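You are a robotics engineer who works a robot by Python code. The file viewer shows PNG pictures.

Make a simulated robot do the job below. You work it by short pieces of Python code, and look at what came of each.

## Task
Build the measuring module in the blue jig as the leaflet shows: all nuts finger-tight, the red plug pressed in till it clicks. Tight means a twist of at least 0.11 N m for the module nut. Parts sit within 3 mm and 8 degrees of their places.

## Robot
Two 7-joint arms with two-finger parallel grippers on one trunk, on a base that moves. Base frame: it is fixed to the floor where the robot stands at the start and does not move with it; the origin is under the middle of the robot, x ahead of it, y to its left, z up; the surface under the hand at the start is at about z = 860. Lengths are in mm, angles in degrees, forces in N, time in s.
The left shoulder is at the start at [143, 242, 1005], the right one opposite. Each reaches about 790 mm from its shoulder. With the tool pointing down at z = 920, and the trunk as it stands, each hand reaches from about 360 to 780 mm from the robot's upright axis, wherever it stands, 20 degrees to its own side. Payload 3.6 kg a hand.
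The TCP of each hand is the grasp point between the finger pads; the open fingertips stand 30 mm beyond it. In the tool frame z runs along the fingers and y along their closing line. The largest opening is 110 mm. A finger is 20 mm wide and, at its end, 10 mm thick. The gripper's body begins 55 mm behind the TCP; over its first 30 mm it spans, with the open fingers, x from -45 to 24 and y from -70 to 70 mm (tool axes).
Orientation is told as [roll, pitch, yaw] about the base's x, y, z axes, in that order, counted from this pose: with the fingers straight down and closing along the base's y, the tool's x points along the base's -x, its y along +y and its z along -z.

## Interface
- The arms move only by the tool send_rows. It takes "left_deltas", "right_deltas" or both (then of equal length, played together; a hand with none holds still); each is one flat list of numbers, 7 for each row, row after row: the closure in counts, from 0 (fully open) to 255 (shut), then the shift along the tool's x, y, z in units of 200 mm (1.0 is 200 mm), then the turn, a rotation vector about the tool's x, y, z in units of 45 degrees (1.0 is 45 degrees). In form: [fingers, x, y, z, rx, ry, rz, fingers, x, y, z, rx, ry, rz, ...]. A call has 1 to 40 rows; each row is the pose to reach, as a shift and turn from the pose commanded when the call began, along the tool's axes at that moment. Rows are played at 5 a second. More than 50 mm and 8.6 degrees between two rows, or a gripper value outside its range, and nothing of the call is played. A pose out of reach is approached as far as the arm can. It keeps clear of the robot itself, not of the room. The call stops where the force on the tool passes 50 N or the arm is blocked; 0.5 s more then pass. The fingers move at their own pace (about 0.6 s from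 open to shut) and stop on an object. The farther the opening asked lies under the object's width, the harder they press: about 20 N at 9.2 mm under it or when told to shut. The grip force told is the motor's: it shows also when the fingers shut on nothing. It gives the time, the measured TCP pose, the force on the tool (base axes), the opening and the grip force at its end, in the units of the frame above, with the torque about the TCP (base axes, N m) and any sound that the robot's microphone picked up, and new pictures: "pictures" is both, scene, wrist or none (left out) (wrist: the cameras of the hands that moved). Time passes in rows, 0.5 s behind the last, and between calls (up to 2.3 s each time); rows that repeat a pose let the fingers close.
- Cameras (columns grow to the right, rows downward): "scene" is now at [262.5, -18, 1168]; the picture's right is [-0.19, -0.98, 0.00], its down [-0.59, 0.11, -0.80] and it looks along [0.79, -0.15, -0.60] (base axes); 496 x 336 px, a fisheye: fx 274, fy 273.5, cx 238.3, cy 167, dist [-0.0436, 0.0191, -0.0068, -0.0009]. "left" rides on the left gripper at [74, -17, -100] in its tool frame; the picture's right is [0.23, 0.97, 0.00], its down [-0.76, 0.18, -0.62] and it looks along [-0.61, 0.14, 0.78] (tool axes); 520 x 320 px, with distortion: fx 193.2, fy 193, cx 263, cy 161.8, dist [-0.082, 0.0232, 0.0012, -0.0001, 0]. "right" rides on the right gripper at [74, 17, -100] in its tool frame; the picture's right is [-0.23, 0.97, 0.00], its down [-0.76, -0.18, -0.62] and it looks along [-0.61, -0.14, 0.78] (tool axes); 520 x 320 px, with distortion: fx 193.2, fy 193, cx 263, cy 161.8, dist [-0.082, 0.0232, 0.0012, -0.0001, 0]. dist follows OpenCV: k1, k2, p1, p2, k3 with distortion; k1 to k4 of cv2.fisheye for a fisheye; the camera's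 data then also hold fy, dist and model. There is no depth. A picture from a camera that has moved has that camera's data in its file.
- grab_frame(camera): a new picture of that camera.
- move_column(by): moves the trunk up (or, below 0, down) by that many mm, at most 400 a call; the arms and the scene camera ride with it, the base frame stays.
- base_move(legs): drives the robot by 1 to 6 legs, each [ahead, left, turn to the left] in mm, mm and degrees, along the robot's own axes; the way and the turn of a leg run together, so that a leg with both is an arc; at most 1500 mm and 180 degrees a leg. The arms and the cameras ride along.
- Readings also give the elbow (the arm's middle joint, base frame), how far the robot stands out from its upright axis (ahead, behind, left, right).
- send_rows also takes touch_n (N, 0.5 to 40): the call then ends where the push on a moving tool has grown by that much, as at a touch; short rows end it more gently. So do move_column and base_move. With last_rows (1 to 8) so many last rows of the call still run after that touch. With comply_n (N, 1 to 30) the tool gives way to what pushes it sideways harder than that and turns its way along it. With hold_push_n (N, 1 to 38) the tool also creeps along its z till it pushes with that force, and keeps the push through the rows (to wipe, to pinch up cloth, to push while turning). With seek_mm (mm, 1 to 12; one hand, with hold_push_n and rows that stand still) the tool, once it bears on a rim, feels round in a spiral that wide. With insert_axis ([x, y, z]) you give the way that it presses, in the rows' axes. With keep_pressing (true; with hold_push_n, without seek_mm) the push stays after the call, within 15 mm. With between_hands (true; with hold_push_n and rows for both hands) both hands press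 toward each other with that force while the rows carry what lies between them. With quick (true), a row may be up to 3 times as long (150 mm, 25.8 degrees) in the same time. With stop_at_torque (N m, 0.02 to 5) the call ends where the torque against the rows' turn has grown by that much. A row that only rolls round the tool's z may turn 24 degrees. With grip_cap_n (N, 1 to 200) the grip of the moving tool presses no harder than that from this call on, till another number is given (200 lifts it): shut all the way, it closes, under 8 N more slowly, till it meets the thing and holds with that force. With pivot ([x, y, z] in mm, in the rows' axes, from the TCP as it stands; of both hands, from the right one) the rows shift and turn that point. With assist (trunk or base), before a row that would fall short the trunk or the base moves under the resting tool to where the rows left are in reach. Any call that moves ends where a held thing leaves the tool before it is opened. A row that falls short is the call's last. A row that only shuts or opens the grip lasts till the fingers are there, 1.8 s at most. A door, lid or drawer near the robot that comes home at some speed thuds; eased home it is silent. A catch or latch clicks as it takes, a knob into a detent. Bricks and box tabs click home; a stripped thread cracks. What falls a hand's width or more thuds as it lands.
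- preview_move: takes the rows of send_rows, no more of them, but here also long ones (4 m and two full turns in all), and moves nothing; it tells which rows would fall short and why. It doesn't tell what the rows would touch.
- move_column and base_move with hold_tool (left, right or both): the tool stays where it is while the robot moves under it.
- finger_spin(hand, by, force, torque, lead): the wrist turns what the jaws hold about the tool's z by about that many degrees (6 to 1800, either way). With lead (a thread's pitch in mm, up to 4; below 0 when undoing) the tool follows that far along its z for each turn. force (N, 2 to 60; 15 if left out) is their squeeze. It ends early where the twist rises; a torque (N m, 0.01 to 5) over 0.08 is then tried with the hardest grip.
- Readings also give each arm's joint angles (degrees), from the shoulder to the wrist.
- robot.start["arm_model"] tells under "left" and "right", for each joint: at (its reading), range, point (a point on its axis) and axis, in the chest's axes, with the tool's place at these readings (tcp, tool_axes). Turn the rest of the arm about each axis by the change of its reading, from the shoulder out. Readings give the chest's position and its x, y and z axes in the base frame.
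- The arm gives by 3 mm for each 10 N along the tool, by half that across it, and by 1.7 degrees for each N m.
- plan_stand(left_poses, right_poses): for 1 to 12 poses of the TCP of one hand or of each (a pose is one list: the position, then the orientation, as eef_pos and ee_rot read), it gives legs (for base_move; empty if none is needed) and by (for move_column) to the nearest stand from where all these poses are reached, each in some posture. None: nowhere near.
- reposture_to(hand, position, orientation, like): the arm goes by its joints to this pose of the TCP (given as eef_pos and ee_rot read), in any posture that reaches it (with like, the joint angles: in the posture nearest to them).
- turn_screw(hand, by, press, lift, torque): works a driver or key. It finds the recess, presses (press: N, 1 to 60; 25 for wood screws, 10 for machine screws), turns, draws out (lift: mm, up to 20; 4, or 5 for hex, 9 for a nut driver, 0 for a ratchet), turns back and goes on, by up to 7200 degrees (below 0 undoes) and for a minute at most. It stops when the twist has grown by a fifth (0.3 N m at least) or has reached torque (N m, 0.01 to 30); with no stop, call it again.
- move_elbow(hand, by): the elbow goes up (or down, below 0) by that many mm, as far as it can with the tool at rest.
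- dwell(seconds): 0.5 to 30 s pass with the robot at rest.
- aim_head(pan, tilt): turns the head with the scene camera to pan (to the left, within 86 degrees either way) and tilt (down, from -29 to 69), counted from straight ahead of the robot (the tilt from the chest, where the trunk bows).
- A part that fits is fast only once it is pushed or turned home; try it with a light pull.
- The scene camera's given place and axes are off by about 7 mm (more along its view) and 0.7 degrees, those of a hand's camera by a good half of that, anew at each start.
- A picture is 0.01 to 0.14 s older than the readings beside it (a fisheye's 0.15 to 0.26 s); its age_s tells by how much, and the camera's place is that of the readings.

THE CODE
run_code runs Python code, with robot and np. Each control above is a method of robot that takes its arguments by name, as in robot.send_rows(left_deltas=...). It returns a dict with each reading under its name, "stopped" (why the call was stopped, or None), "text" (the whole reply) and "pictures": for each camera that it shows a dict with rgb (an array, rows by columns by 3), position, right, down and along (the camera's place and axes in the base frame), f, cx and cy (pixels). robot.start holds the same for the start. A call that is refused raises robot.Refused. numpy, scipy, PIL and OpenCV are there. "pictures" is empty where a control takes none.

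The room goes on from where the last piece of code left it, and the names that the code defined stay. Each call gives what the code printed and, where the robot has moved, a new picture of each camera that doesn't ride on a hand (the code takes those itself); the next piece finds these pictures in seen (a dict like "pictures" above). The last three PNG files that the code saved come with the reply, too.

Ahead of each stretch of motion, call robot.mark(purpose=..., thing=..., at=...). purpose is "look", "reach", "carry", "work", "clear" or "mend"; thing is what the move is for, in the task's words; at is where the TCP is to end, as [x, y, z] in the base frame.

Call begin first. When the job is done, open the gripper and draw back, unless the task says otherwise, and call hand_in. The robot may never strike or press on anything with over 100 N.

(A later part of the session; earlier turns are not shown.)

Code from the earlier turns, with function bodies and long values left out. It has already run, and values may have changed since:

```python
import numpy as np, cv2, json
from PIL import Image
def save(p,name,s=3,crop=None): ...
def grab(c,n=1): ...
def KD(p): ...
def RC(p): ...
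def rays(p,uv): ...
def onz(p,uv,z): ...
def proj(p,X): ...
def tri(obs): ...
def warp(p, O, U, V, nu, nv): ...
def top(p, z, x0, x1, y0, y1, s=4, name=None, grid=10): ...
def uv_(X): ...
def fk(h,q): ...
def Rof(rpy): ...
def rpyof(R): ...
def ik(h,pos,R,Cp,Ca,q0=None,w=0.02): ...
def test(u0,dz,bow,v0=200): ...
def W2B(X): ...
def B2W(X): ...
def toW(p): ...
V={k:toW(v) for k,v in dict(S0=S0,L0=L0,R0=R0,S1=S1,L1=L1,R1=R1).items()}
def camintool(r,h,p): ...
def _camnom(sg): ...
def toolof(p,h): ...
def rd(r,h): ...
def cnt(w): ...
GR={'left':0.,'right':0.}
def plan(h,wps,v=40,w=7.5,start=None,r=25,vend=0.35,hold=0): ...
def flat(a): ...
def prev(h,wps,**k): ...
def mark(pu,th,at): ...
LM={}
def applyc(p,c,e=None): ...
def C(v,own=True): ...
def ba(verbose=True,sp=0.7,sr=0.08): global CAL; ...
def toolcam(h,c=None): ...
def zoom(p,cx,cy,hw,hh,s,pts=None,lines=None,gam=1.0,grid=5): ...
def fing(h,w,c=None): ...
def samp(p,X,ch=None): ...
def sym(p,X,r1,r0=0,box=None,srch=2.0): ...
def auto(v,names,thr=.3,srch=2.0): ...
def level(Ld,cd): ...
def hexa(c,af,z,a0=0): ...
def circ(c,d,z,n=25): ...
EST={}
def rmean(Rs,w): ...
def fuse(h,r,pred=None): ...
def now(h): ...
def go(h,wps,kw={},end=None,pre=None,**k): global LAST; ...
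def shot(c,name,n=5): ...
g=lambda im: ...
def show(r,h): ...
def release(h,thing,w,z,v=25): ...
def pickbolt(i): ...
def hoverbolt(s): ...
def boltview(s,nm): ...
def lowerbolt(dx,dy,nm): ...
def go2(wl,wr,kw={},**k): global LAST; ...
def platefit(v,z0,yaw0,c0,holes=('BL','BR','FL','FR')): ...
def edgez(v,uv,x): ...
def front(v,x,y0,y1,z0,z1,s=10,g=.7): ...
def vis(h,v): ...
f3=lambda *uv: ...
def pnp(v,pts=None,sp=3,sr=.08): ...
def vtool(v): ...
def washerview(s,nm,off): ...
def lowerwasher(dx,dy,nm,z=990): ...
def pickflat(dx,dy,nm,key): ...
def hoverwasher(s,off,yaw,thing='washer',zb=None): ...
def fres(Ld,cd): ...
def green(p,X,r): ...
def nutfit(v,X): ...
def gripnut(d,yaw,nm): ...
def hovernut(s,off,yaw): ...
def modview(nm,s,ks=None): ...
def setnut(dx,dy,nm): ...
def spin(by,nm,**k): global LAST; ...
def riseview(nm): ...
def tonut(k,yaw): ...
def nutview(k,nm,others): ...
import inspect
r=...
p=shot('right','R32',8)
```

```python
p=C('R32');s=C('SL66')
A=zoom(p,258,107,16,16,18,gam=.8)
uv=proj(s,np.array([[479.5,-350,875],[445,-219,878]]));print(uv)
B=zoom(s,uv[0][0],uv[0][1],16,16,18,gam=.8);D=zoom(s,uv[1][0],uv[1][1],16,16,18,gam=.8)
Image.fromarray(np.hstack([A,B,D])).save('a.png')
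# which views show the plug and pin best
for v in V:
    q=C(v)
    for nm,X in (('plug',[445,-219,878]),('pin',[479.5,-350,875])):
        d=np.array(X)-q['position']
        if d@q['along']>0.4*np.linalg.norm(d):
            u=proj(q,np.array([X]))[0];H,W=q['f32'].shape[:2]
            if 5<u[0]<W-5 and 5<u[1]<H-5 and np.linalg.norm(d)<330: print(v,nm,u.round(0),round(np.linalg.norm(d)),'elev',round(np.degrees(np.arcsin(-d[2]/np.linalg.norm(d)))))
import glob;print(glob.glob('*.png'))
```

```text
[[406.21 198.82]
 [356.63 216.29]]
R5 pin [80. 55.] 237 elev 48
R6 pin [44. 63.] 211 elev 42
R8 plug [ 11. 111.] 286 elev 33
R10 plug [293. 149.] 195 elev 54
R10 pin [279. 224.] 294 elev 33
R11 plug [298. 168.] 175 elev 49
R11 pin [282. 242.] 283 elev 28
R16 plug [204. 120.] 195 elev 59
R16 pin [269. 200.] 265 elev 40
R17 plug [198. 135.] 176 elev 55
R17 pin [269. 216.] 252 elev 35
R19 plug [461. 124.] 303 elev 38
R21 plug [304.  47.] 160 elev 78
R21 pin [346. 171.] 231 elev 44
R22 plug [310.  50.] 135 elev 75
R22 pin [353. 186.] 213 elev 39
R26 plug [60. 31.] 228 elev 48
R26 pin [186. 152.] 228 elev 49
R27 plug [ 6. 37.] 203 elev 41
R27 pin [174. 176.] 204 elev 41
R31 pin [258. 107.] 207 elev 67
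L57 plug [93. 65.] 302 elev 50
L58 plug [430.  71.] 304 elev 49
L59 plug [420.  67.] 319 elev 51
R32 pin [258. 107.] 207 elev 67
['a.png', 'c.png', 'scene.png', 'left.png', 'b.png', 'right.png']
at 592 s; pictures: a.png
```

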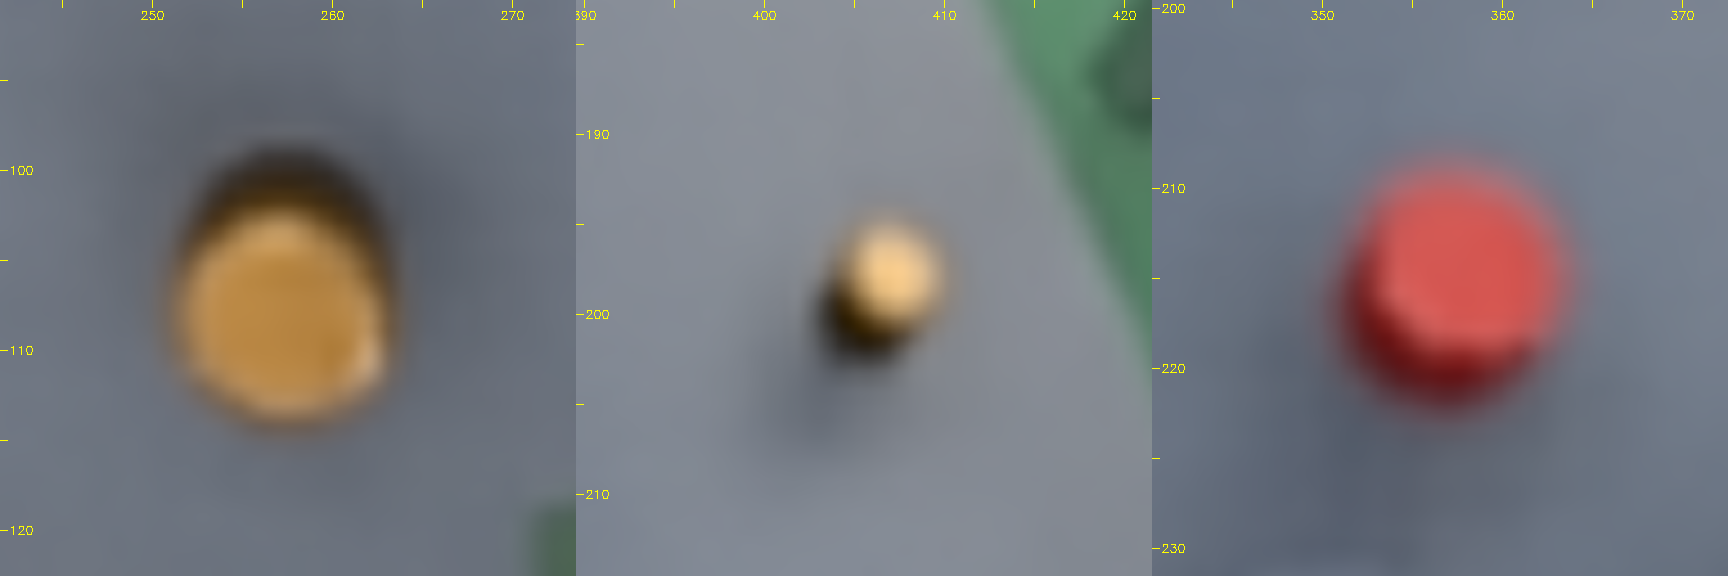

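```python
def cylL(p,c,r,z): return proj(p,circ(np.array([c[0],c[1],z]),r,z))
def tiles(views,X,mods,hw=12,s=16,gam=.7):
    T=[]
    for v in views:
        q=C(v);u=proj(q,np.array([X]))[0]
        im=zoom(q,u[0],u[1],hw,hw,s,lines=[cylL(q,X,r,z) for r,z in mods],gam=gam);cv2.putText(im,v,(40,50),0,.7,(255,255,255),2);T.append(im)
    while len(T)%4: T.append(T[0]*0)
    return np.vstack([np.hstack(T[i:i+4]) for i in range(0,len(T),4)])
Image.fromarray(tiles(['R32','R11','R17','R21','R22','R26','R27','SL66'],[479.5,-350,874],[(5,867.6),(5,879)])).save('a.png')
Image.fromarray(tiles(['R10','R11','R16','R17','R21','R22','R27','R19'],[445,-219,878],[],hw=24,s=8)).save('b.png')
```

```text
at 592 s; pictures: a.png, b.png
```

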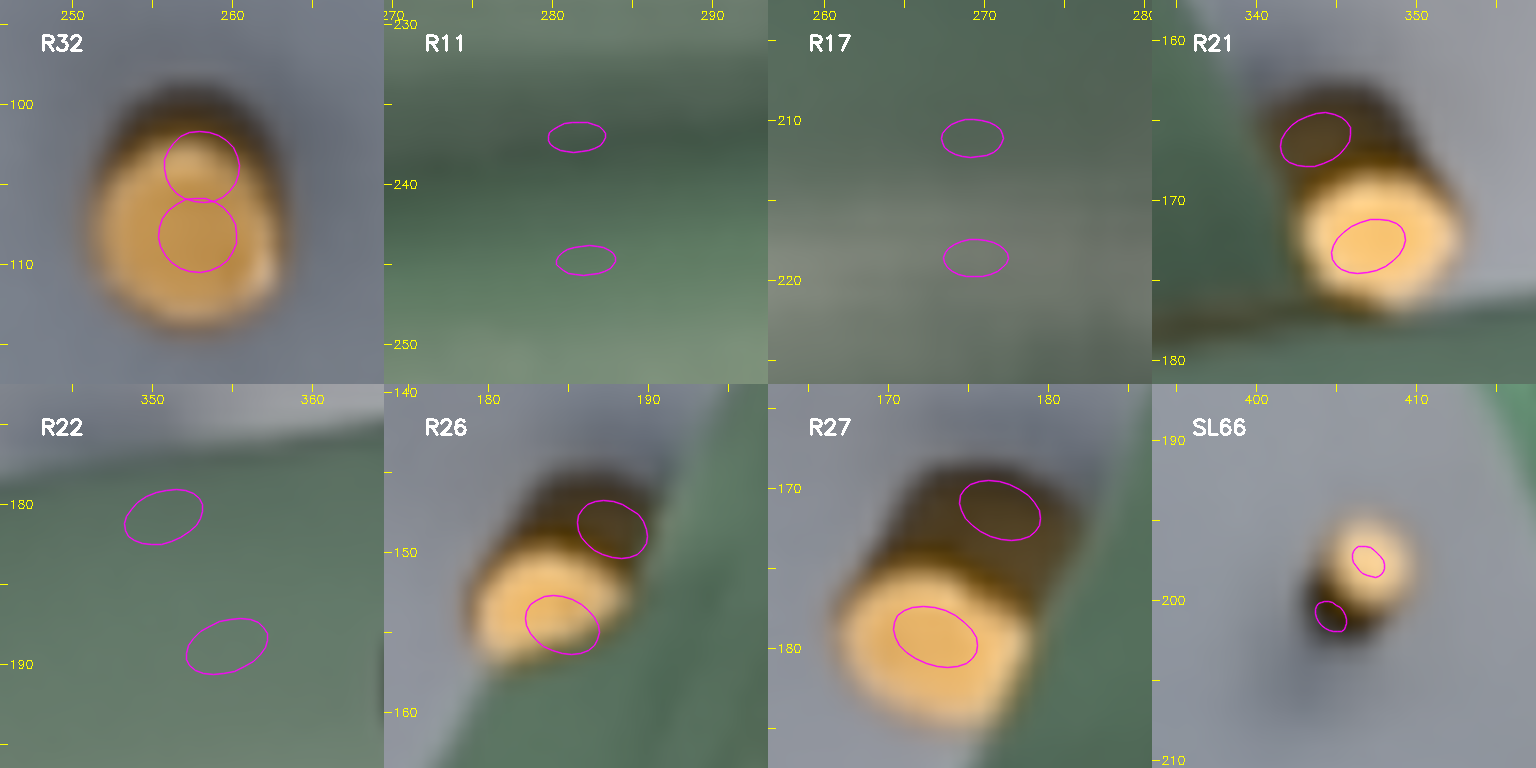

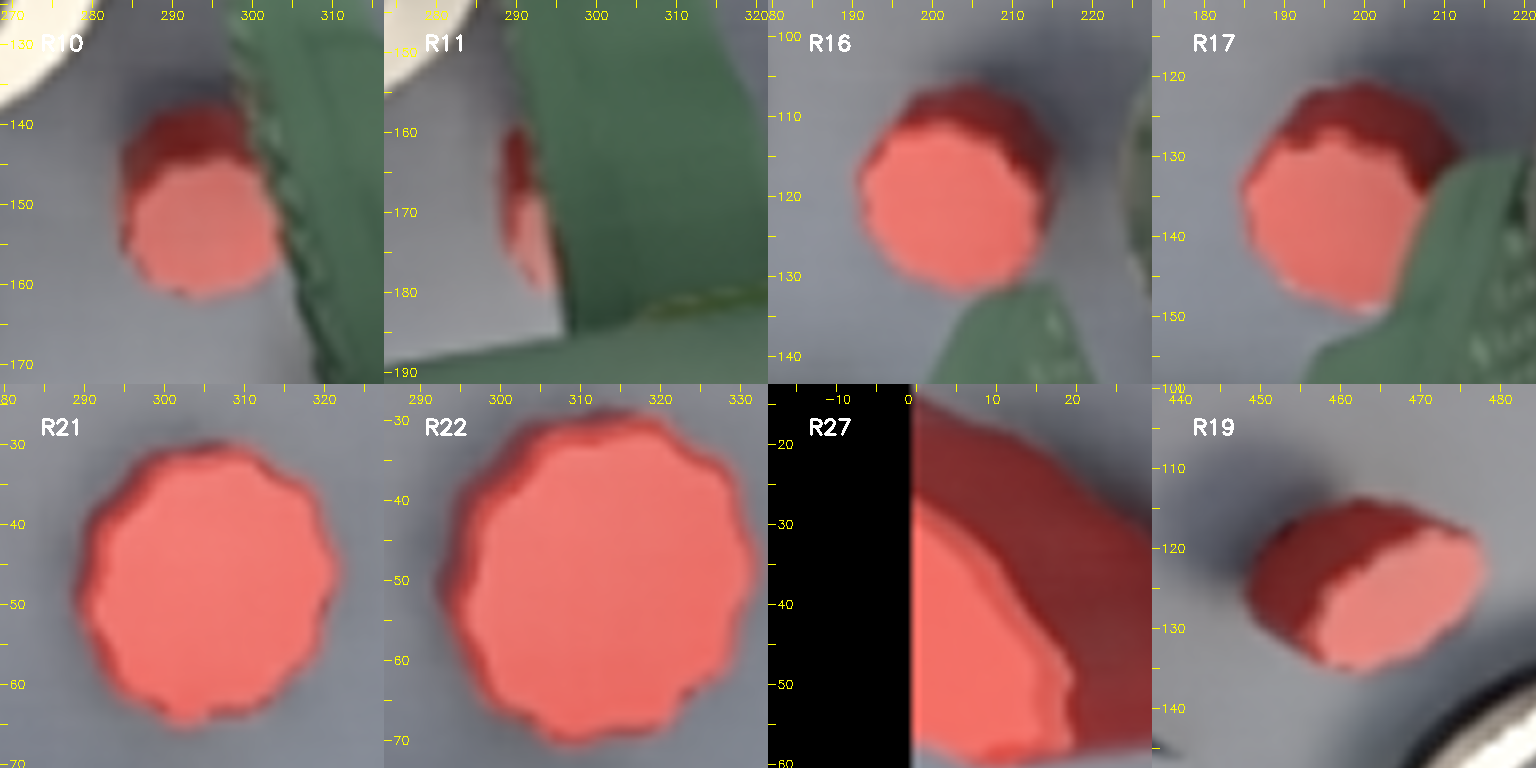

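```python
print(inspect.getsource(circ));print({k:v for k,v in LM.items()})
Image.fromarray(tiles(['R32','R21','R26','R27'],[478.9,-350,874],[(11.8,867.6),(11.8,879.2)])).save('a.png')
# views of the leaflet
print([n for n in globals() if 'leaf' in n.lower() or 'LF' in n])
s=C('SL66');Image.fromarray(zoom(s,125,90,60,45,10,gam=1)).save('b.png')
T=[]
for v in ['L66','L62','L59','L52','L45','L44','L58','L51']:
    q=C(v);u=proj(q,np.array([[509,-0.7,966.7]]))[0]
    im=zoom(q,u[0],u[1],20,20,10,lines=[cylL(q,[509,-.7],13,966.7),cylL(q,[509,-.7],13,946.7)],gam=.6);cv2.putText(im,v,(40,50),0,.7,(255,255,255),2);T.append(im)
Image.fromarray(np.vstack([np.hstack(T[:4]),np.hstack(T[4:])])).save('c.png')
```

```text
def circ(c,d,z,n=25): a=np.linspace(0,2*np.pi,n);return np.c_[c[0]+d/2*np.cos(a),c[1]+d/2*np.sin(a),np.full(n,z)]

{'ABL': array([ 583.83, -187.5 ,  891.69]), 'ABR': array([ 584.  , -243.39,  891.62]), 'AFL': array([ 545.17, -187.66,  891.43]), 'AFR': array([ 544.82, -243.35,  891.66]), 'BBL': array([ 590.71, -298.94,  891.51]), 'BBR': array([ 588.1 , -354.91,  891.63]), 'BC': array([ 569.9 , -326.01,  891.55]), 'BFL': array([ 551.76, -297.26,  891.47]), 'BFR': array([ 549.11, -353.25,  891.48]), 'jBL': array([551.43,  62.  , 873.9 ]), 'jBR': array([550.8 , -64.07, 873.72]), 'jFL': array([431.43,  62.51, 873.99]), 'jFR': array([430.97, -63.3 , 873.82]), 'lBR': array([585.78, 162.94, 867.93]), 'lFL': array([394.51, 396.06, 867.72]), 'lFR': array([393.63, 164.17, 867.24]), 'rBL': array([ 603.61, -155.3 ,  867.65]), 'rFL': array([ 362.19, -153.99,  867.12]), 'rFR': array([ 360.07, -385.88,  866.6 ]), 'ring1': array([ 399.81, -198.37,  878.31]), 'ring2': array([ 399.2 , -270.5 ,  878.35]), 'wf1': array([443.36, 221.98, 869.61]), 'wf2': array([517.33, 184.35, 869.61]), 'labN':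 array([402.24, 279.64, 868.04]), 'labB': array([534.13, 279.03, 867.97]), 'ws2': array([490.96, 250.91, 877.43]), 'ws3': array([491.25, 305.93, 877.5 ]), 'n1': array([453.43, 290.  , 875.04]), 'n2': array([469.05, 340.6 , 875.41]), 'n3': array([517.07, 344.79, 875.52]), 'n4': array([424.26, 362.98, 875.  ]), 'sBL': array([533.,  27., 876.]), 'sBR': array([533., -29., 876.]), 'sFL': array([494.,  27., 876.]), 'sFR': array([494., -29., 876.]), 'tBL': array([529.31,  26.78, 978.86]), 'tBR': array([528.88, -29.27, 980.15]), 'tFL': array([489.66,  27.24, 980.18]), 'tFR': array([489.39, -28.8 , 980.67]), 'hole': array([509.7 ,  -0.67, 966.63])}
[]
at 592 s; pictures: a.png, b.png, c.png
```

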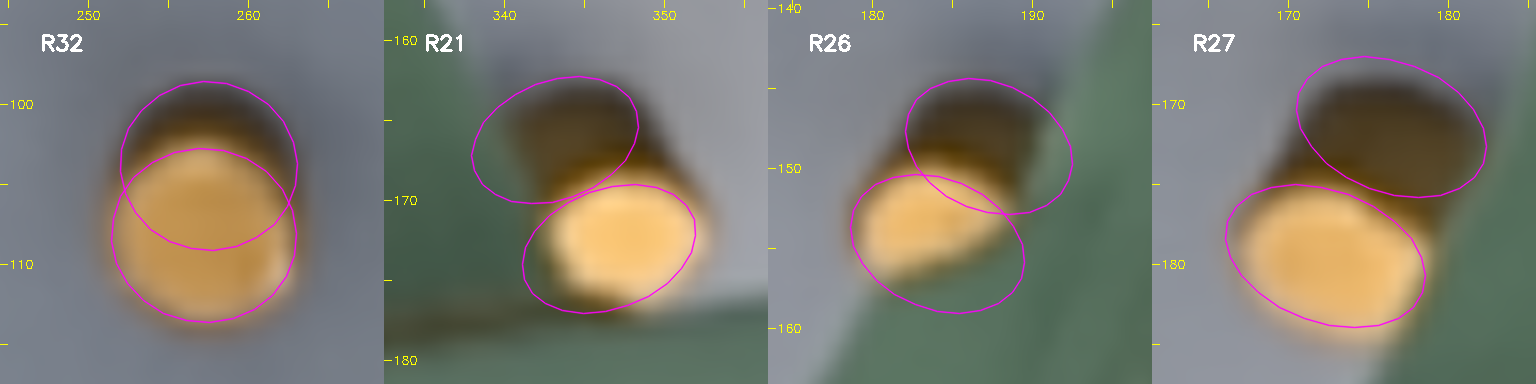

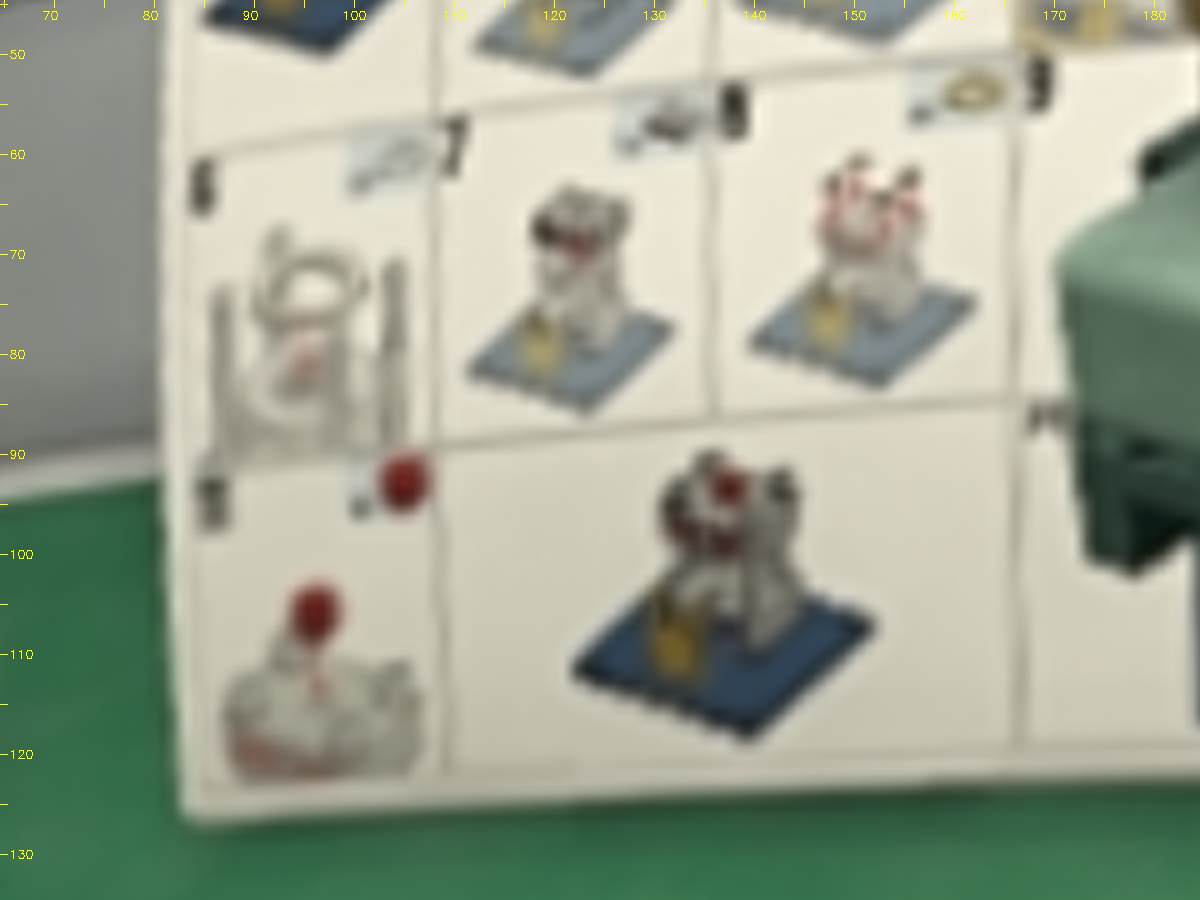

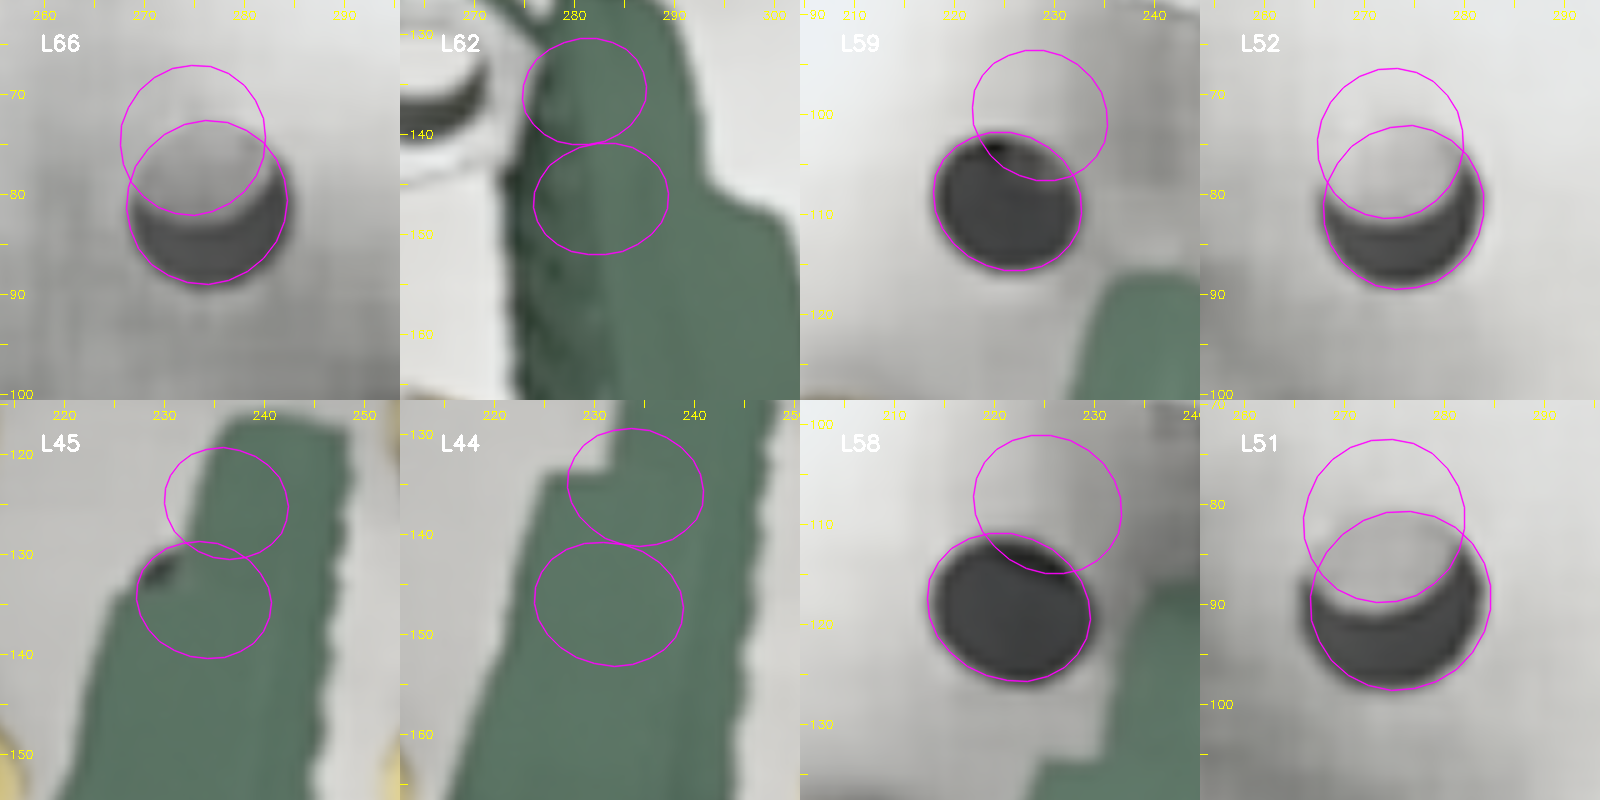

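```python
T=[]
for v in [k for k in V if k.startswith('S')][:12]:
    im=cv2.resize(np.clip(V[v]['f32'],0,255).astype(np.uint8),(372,252));cv2.putText(im,v,(10,30),0,.7,(255,255,0),2);T.append(im)
Image.fromarray(np.vstack([np.hstack(T[i:i+4]) for i in range(0,12,4)])).save('a.png')
```

```text
at 592 s; pictures: a.png
```

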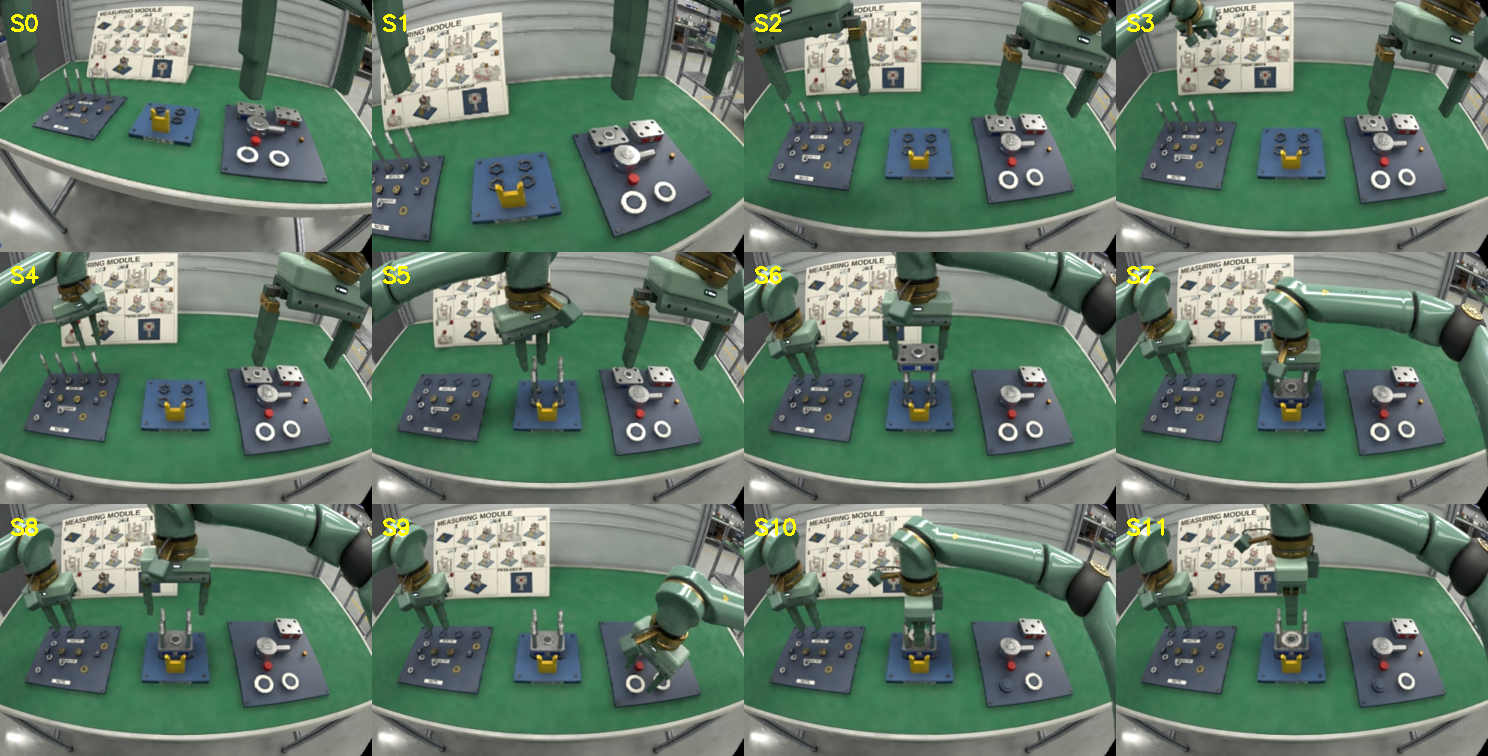

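```python
Image.fromarray(np.hstack([zoom(C('S1'),150,85,30,32,12),zoom(C('S1'),40,148,30,32,12)])).save('a.png')
Image.fromarray(zoom(C('S1'),140,132,40,32,12)).save('b.png')
```

```text
at 592 s; pictures: a.png, b.png
```

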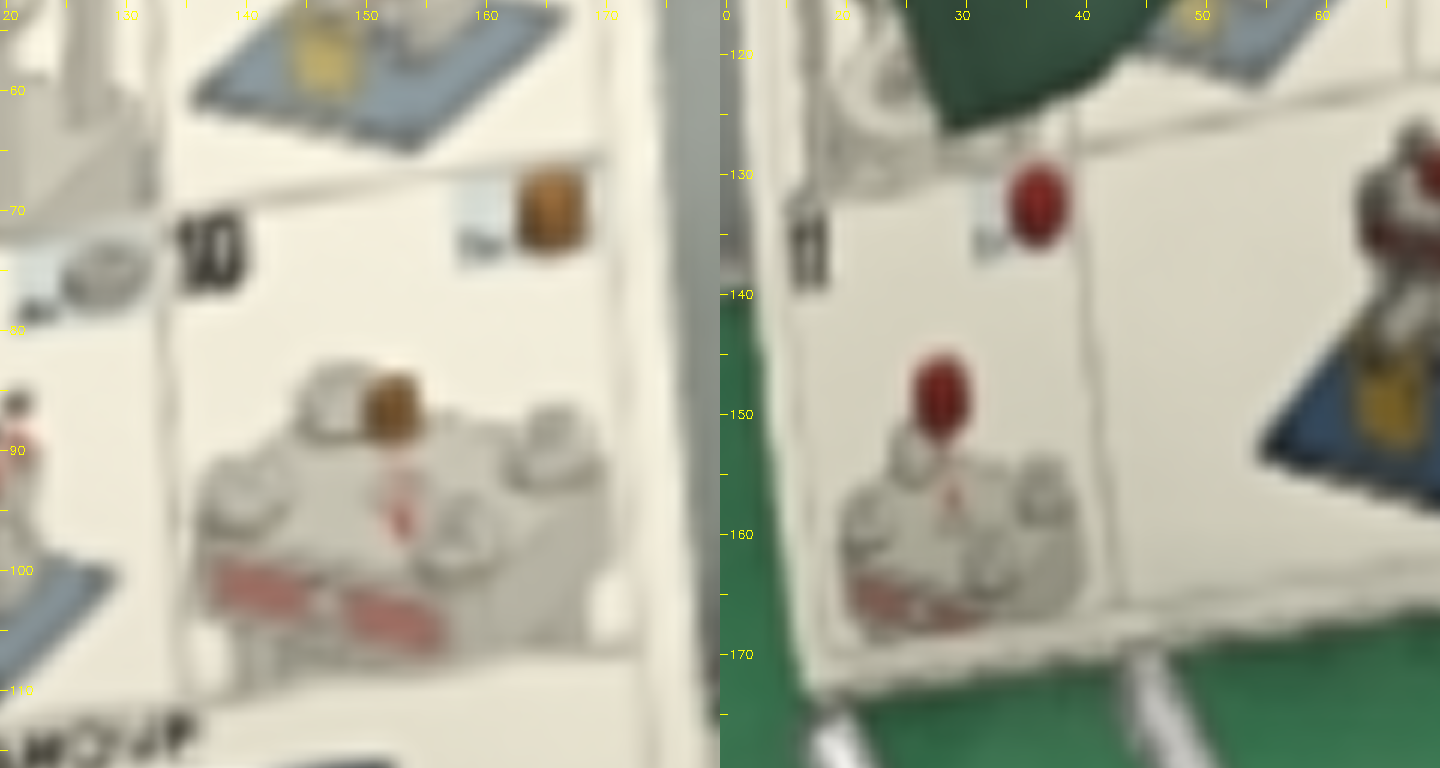

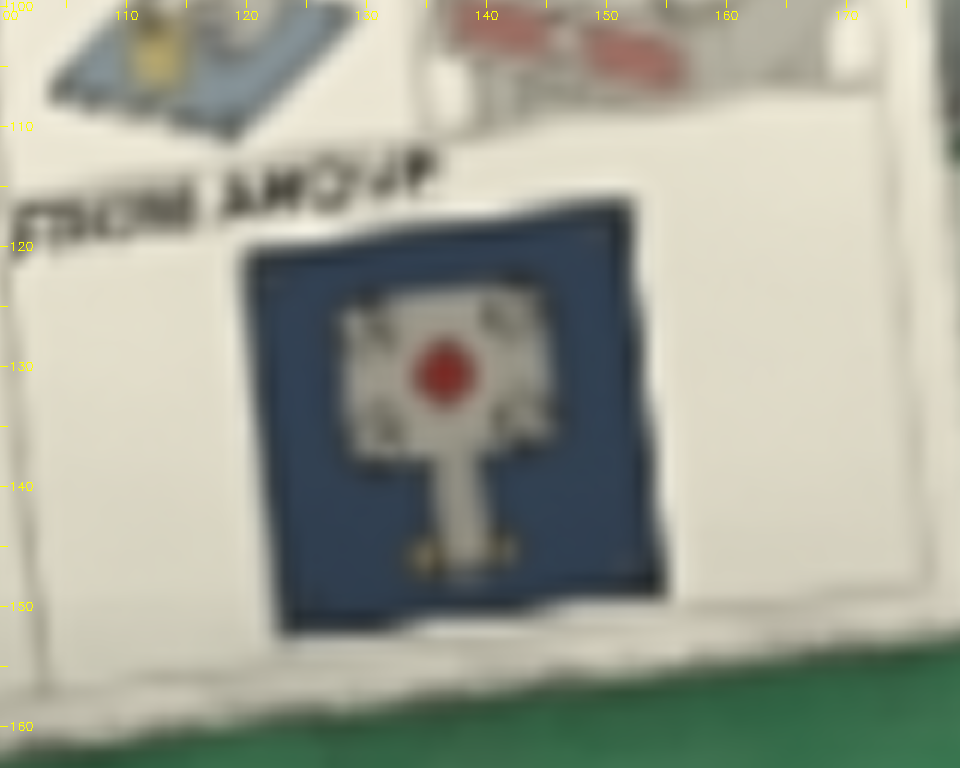

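```python
p=C('R32');X,c=sym(p,[478.9,-350,879],4.5);print(X,c)
f=p['f32'];m=np.clip((f[...,0]-f[...,2]-15)/60,0,1)*np.clip((f[...,0]-90)/50,0,1);m[:95]=0;m[120:]=0;m[:,:245]=0;m[:,270:]=0
vv,uu=np.mgrid[:m.shape[0],:m.shape[1]];uv=np.array([(uu*m).sum(),(vv*m).sum()])/m.sum();PINP=onz(p,uv,879);print(uv,PINP)
PINP=np.ravel(PINP)
wl=[((520,70,1032),None,None),((490,270,1035),None,None)]
wr=[((PINP[0],PINP[1],925),(0,0,-80),None,14),((PINP[0],PINP[1],903),None,None,8)]
print(prev('left',wl));print(prev('right',wr+[((PINP[0],PINP[1],960),None,None),((509,-100,1030),(0,0,-88),None),((509,-1,1030),(0,0,-90),None),((509,-1,995),None,None)]))
```

```text
[ 477.86 -349.53  879.  ] 0.8589522242546082
[257.15 108.2 ] [[ 478.77 -349.96  879.  ]]
8 rows every row is in reach
None
17 rows right hand would fall short: row 14, 15, 16, 17 (row 14: the arm would meet the other arm; short by 28.0 mm and 1.0 degrees; the last pose is in reach with the trunk moved by -150.0 mm; with assist the robot looks for a place from which the rows are in reach)
None
at 592 s; pictures: scene
```

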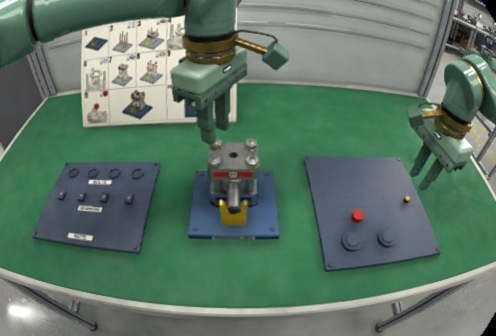

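```python
mark('reach','pin',(PINP[0],PINP[1],903))
r=go2(wl,wr)
p=shot('right','R33',8);p=C('R33')
Image.fromarray(zoom(p,260,128,40,32,14,lines=[cylL(p,PINP,11.8,867.6),cylL(p,PINP,11.8,879)],gam=.8)).save('a.png');save(p,'b.png',2)
```

```text
[left] t=594.1 pos [ 486.97  271.13 1032.7 ] rpy [ 0.1  0.2 58.9] F [-0.63 -0.05  0.7 ] T [ 0.06 -0.01  0.  ] open 27.4 grip 0.1 q [139.9, 52.4, -116.6, 107.1, -101.5, 106.1, -105.2] []
   est [ 487.59  271.48 1033.07] [ 0.09  0.21 58.95] target [ 490.  270. 1035.]
[right] t=594.1 pos [ 478.53 -349.83  902.4 ] rpy [  0.    0.2 -79.9] F [ 0.21 -0.24  0.6 ] T [-0.01  0.04 -0.02] open 24.1 grip 0.1 q [109.1, 67.0, -100.5, 108.7, -120.6, 101.9, -90.9] []
   est [ 478.51 -350.17  902.66] [ -0.     0.13 -79.96] target [ 478.77 -349.96  903.  ]
at 594 s; pictures: scene, a.png, b.png
```

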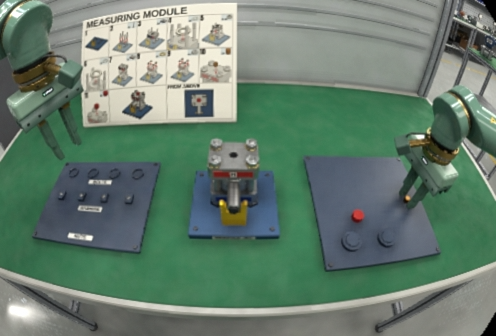

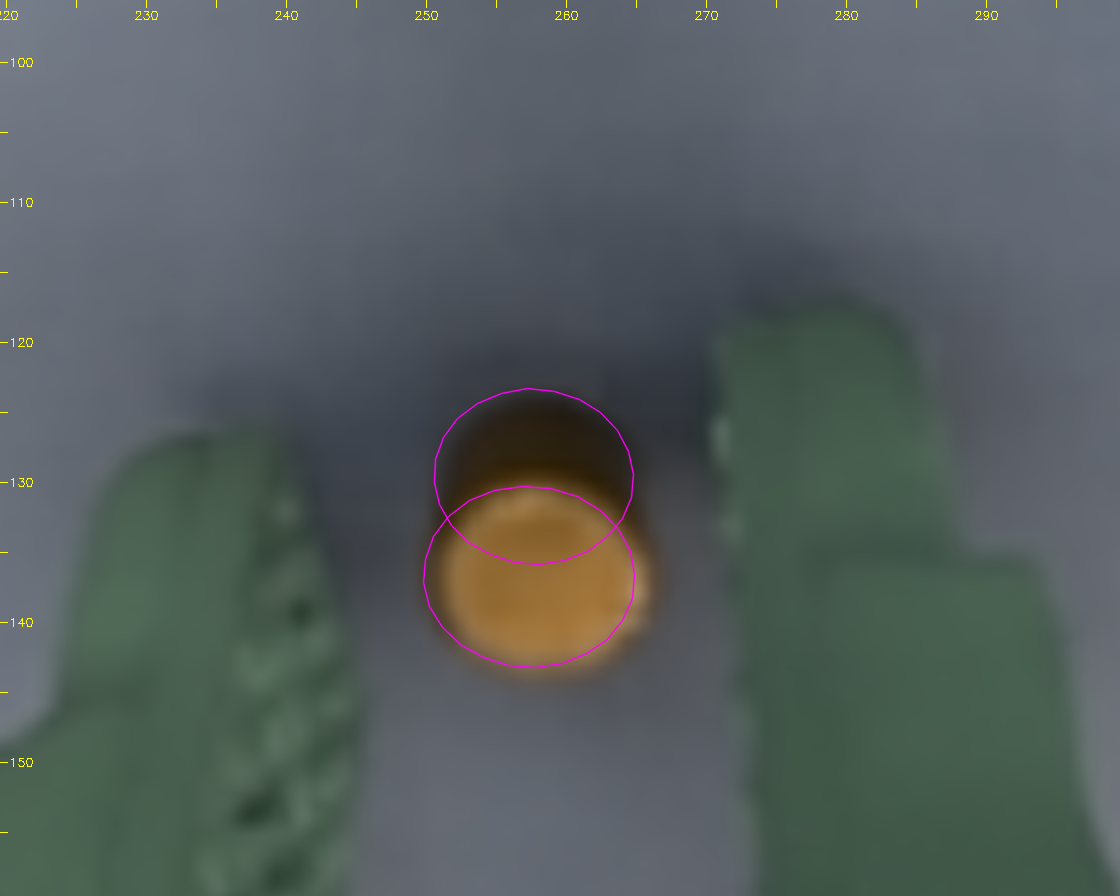

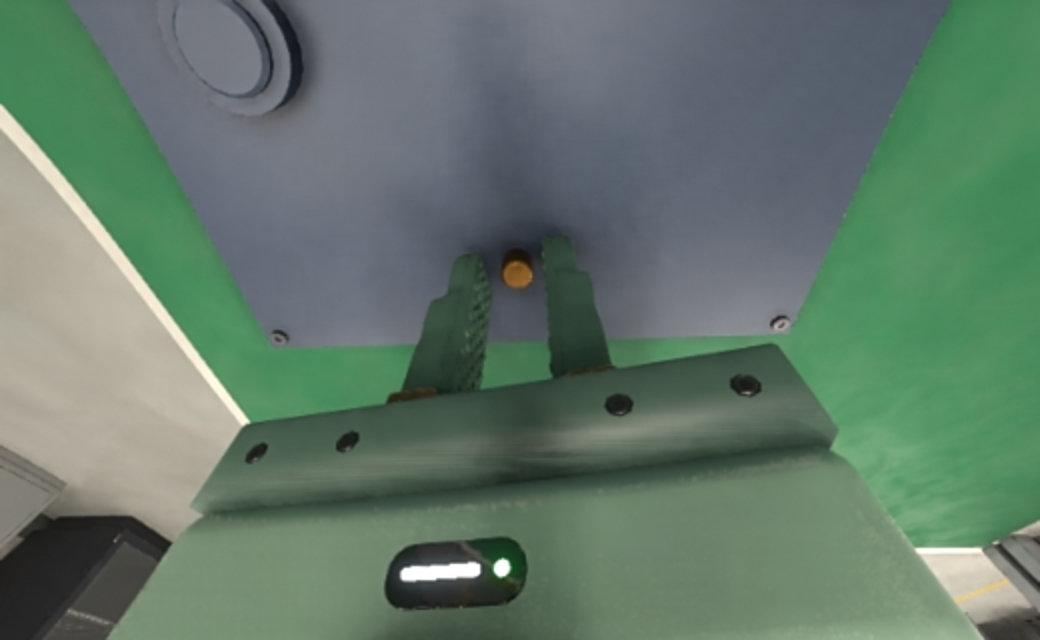

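```python
r=robot.send_rows(right_deltas=[255,0,0,0,0,0,0]);show(r,'right');GR['right']=255.
t0=EST['right'];b=fuse('right',r,t0);print(EST['right'][0],b[0])
p=shot('right','R34',10);p=C('R34')
def orange(p,box):
    f=p['f32'];m=np.clip((f[...,0]-f[...,2]-30)/40,0,1)*np.clip((f[...,0]-70)/50,0,1);k=np.zeros_like(m);k[box[2]:box[3],box[0]:box[1]]=1;m=m*k
    vv,uu=np.mgrid[:m.shape[0],:m.shape[1]];return np.array([(uu*m).sum(),(vv*m).sum()])/m.sum(),m.sum()
for v in ('R33','R34'):
    q=C(v);uv,a=orange(q,(245,272,124,150));X=np.ravel(onz(q,uv,879));t,R=V[v]['tool'];print(v,uv,a,X,R.T@(X-t))
Image.fromarray(zoom(p,260,132,24,20,22,lines=[cylL(p,X,11.8,867.6),cylL(p,X,11.8,879)],gam=.6)).save('a.png')
```

```text
[right] t=594.6 pos [ 478.98 -349.86  902.7 ] rpy [  0.    0.2 -79.9] F [0.96 0.3  2.  ] T [ 0.   -0.03  0.01] open 11.3 grip 20.1 q [109.1, 66.9, -100.5, 108.6, -120.6, 101.9, -91.0] []
[ 478.6  -350.28  902.65] [ 478.16 -351.28  902.55]
R33 [258.34 137.01] 135.86615 [ 479.58 -350.15  879.  ] [-0.22  1.05 23.66]
R34 [257.06 136.63] 50.609985 [ 478.68 -349.83  879.  ] [ 0.35  0.16 23.65]
at 595 s; pictures: scene, a.png
```

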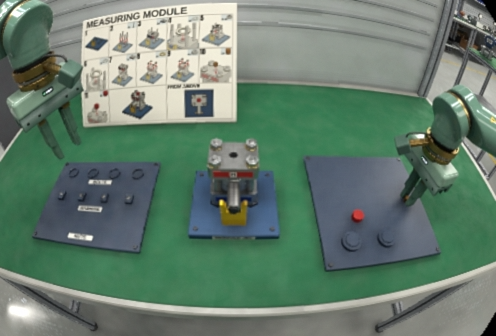

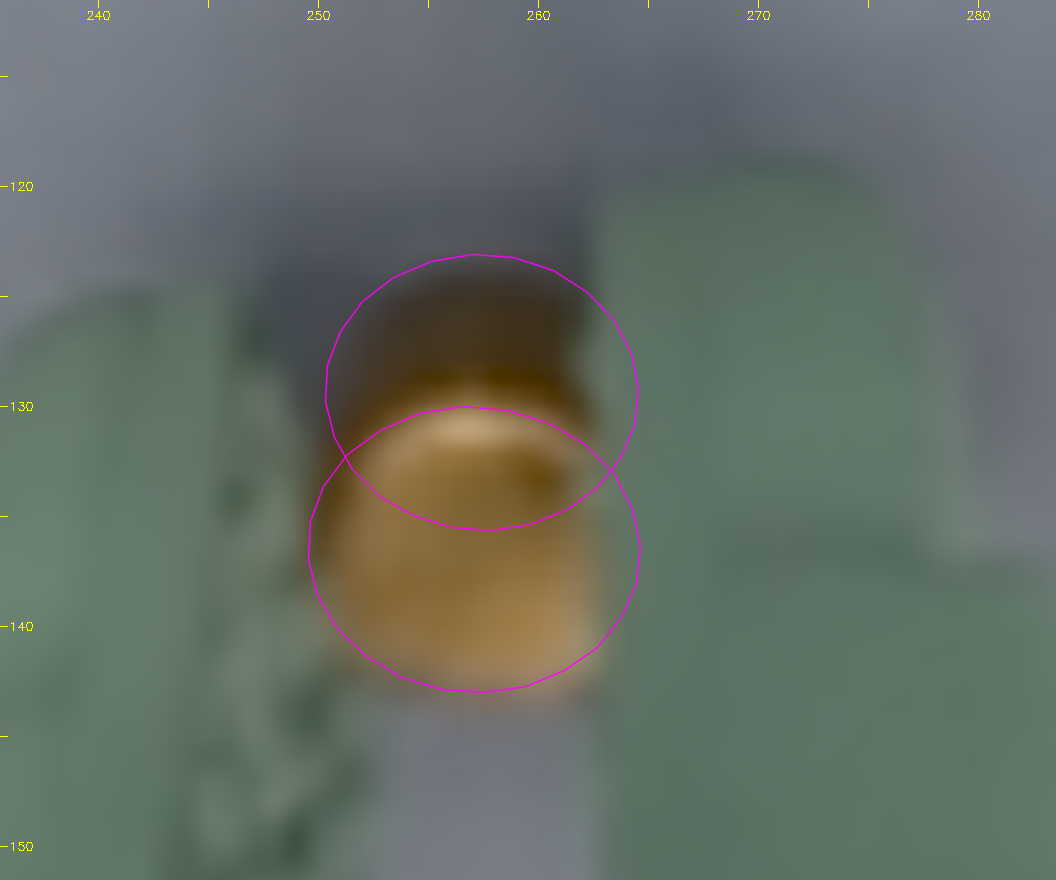

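```python
wr=[((479,-348,935),None,None,20),((500,-150,1035),(0,0,-87),None),((509.3,-15,1032),(0,0,-90),None,30),((509.3,-0.8,1018),None,None,12)]
prev('right',wr+[((509.3,-0.8,994),None,None)])
mark('carry','pin',(509.3,-0.8,998))
r=go('right',wr)
shot('right','R35',10);auto('R35',['tBL','tBR','tFL','tFR'],thr=.35);p=C('R35')
top(p,966.7,480,540,-35,35,12,'b.png',5);save(p,'c.png',2)
Image.fromarray(zoom(p,260,125,32,28,16,lines=[cylL(p,[509.3,-.8],13.2,966.7)],gam=.6)).save('a.png')
```

```text
16 rows every row is in reach
[right] t=598.1 pos [ 510.64    0.13 1017.1 ] rpy [ -0.1   0.  -89.7] F [-0.3  0.2 -1. ] T [0.02 0.03 0.01] open 11.3 grip 20.0 q [116.0, 9.9, -89.4, 83.3, -115.9, 115.8, -55.3] []
   est [ 509.94   -0.68 1017.49] [ -0.06   0.01 -89.86] cam [ 510.34   -1.81 1016.85] target [ 509.3   -0.8 1018. ] rows 15
R35 (tBL x 0.59) (tBR x 0.75) (tFL x 0.66) (tFR x 1.28)
at 598 s; pictures: scene, b.png, c.png, a.png
```

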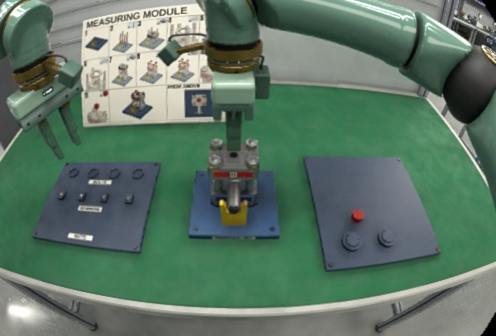

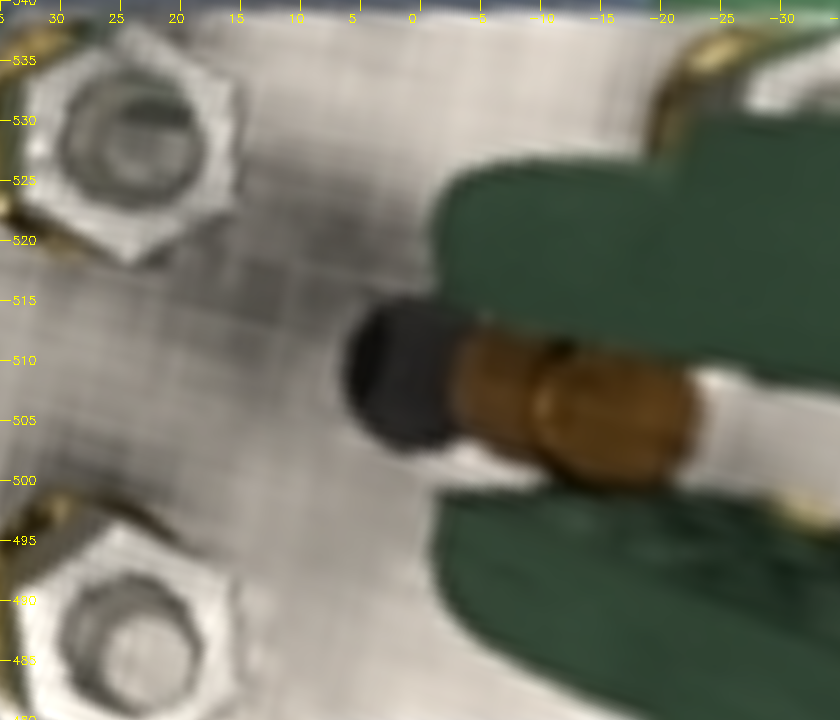

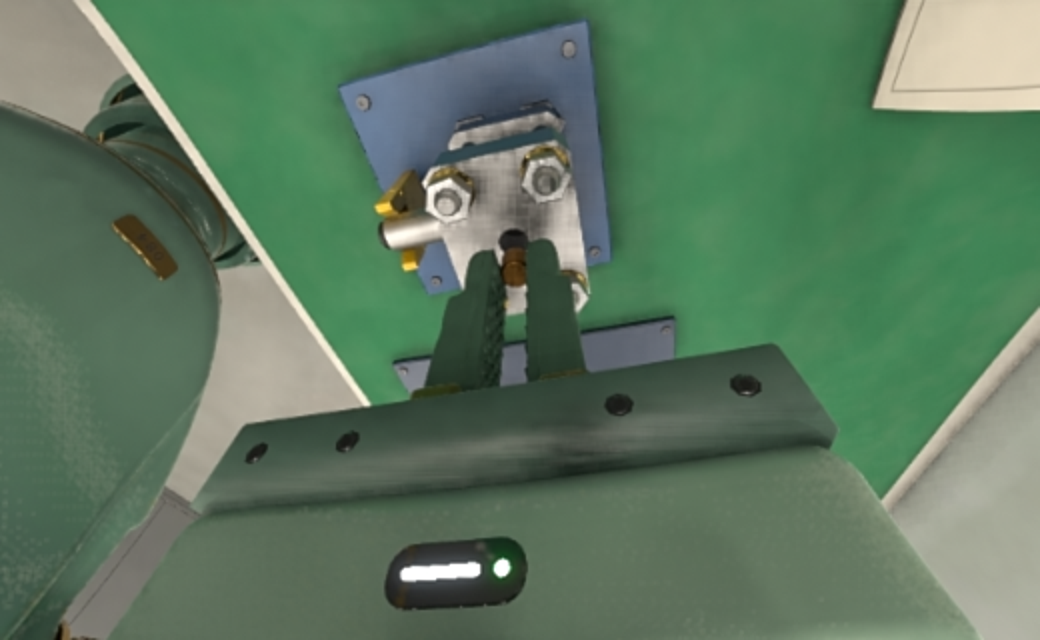

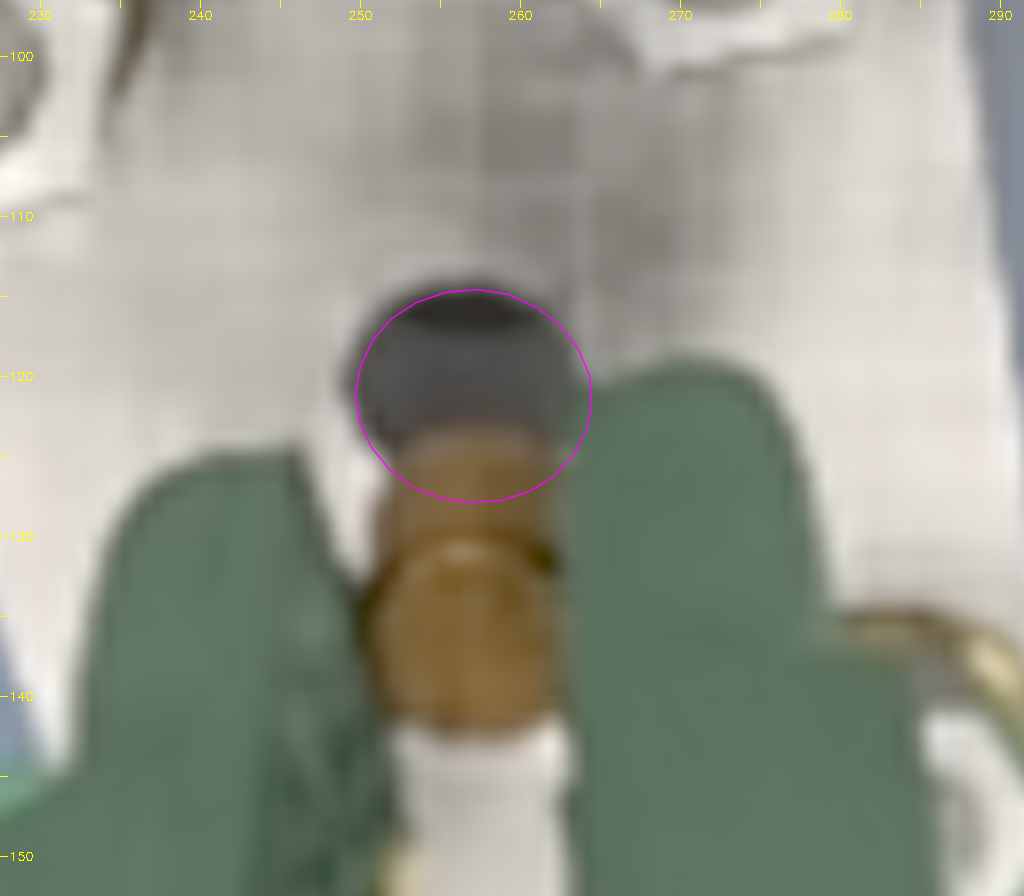

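```python
from scipy.optimize import least_squares
def arcfit(p,c,z,d0,angs,fixd=None,chan=None,w=2.5):
    P=[]
    for a in np.radians(angs):
        rr=np.arange(d0/2-w,d0/2+w,.05);X=np.c_[c[0]+rr*np.cos(a),c[1]+rr*np.sin(a),np.full(len(rr),z)]
        s=samp(p,X);s=s.mean(1) if chan is None else s@np.array(chan)
        lo,hi=s[:12].mean(),s[-12:].mean();u=(s-lo)/(hi-lo);r_=rr[0]+np.sum(1-u)*.05
        P.append([c[0]+r_*np.cos(a),c[1]+r_*np.sin(a)])
    P=np.array(P)
    f=least_squares(lambda q:np.hypot(P[:,0]-q[0],P[:,1]-q[1])-(q[2] if fixd is None else fixd)/2,[c[0],c[1],d0],loss='soft_l1',f_scale=.2)
    return f.x.round(2),np.std(f.fun).round(2)
p=C('R35');t,R=V['R35']['tool']
print('hole',arcfit(p,(508.8,-.3),966.7,13.2,np.arange(20,200,8)),arcfit(p,(508.8,-.3),966.7,13.2,np.arange(20,200,8),13.2))
for v in ('L59','L58'): print(v,arcfit(C(v),(509,-.7),966.7,13.2,np.arange(0,360,10)))
zt=t[2]-23.65
top(p,zt,498,522,-12,18,30,'a.png',2)
print('pin far arc',arcfit(p,(510,-.5),zt,11.9,np.arange(245,300,5),11.9,w=2),'hand',t)
q=C('R33');t3=V['R33']['tool'];print('R33 top',arcfit(q,(479.5,-350.1),879,11.9,np.arange(180,380,8),chan=[1,0,-1]),t3[0])
for k in ('jBL','jFL'): print(k,sym(p,LM[k],4.5),LM[k])
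top(p,976.5,475,545,5,50,14,'b.png',5)
```

```text
hole (array([508.89,  -0.03,  13.17]), np.float64(0.16)) (array([508.9 ,  -0.05,  13.2 ]), np.float64(0.16))
L59 (array([508.79,  -0.45,  13.25]), np.float64(0.07))
L58 (array([508.61,  -0.72,  13.26]), np.float64(0.11))
pin far arc (array([509.91,  -0.37,  11.9 ]), np.float64(0.3)) hand [ 509.94   -0.68 1017.49]
R33 top (array([ 479.47, -350.15,   11.81]), np.float64(0.03)) [ 478.51 -350.17  902.66]
jBL (array([551.7 ,  62.07, 873.9 ]), np.float64(0.19583925604820251)) [551.43  62.   873.9 ]
jFL (array([429.67,  62.77, 873.99]), np.float64(0.6556272506713867)) [431.43  62.51 873.99]
at 598 s; pictures: a.png, b.png
```

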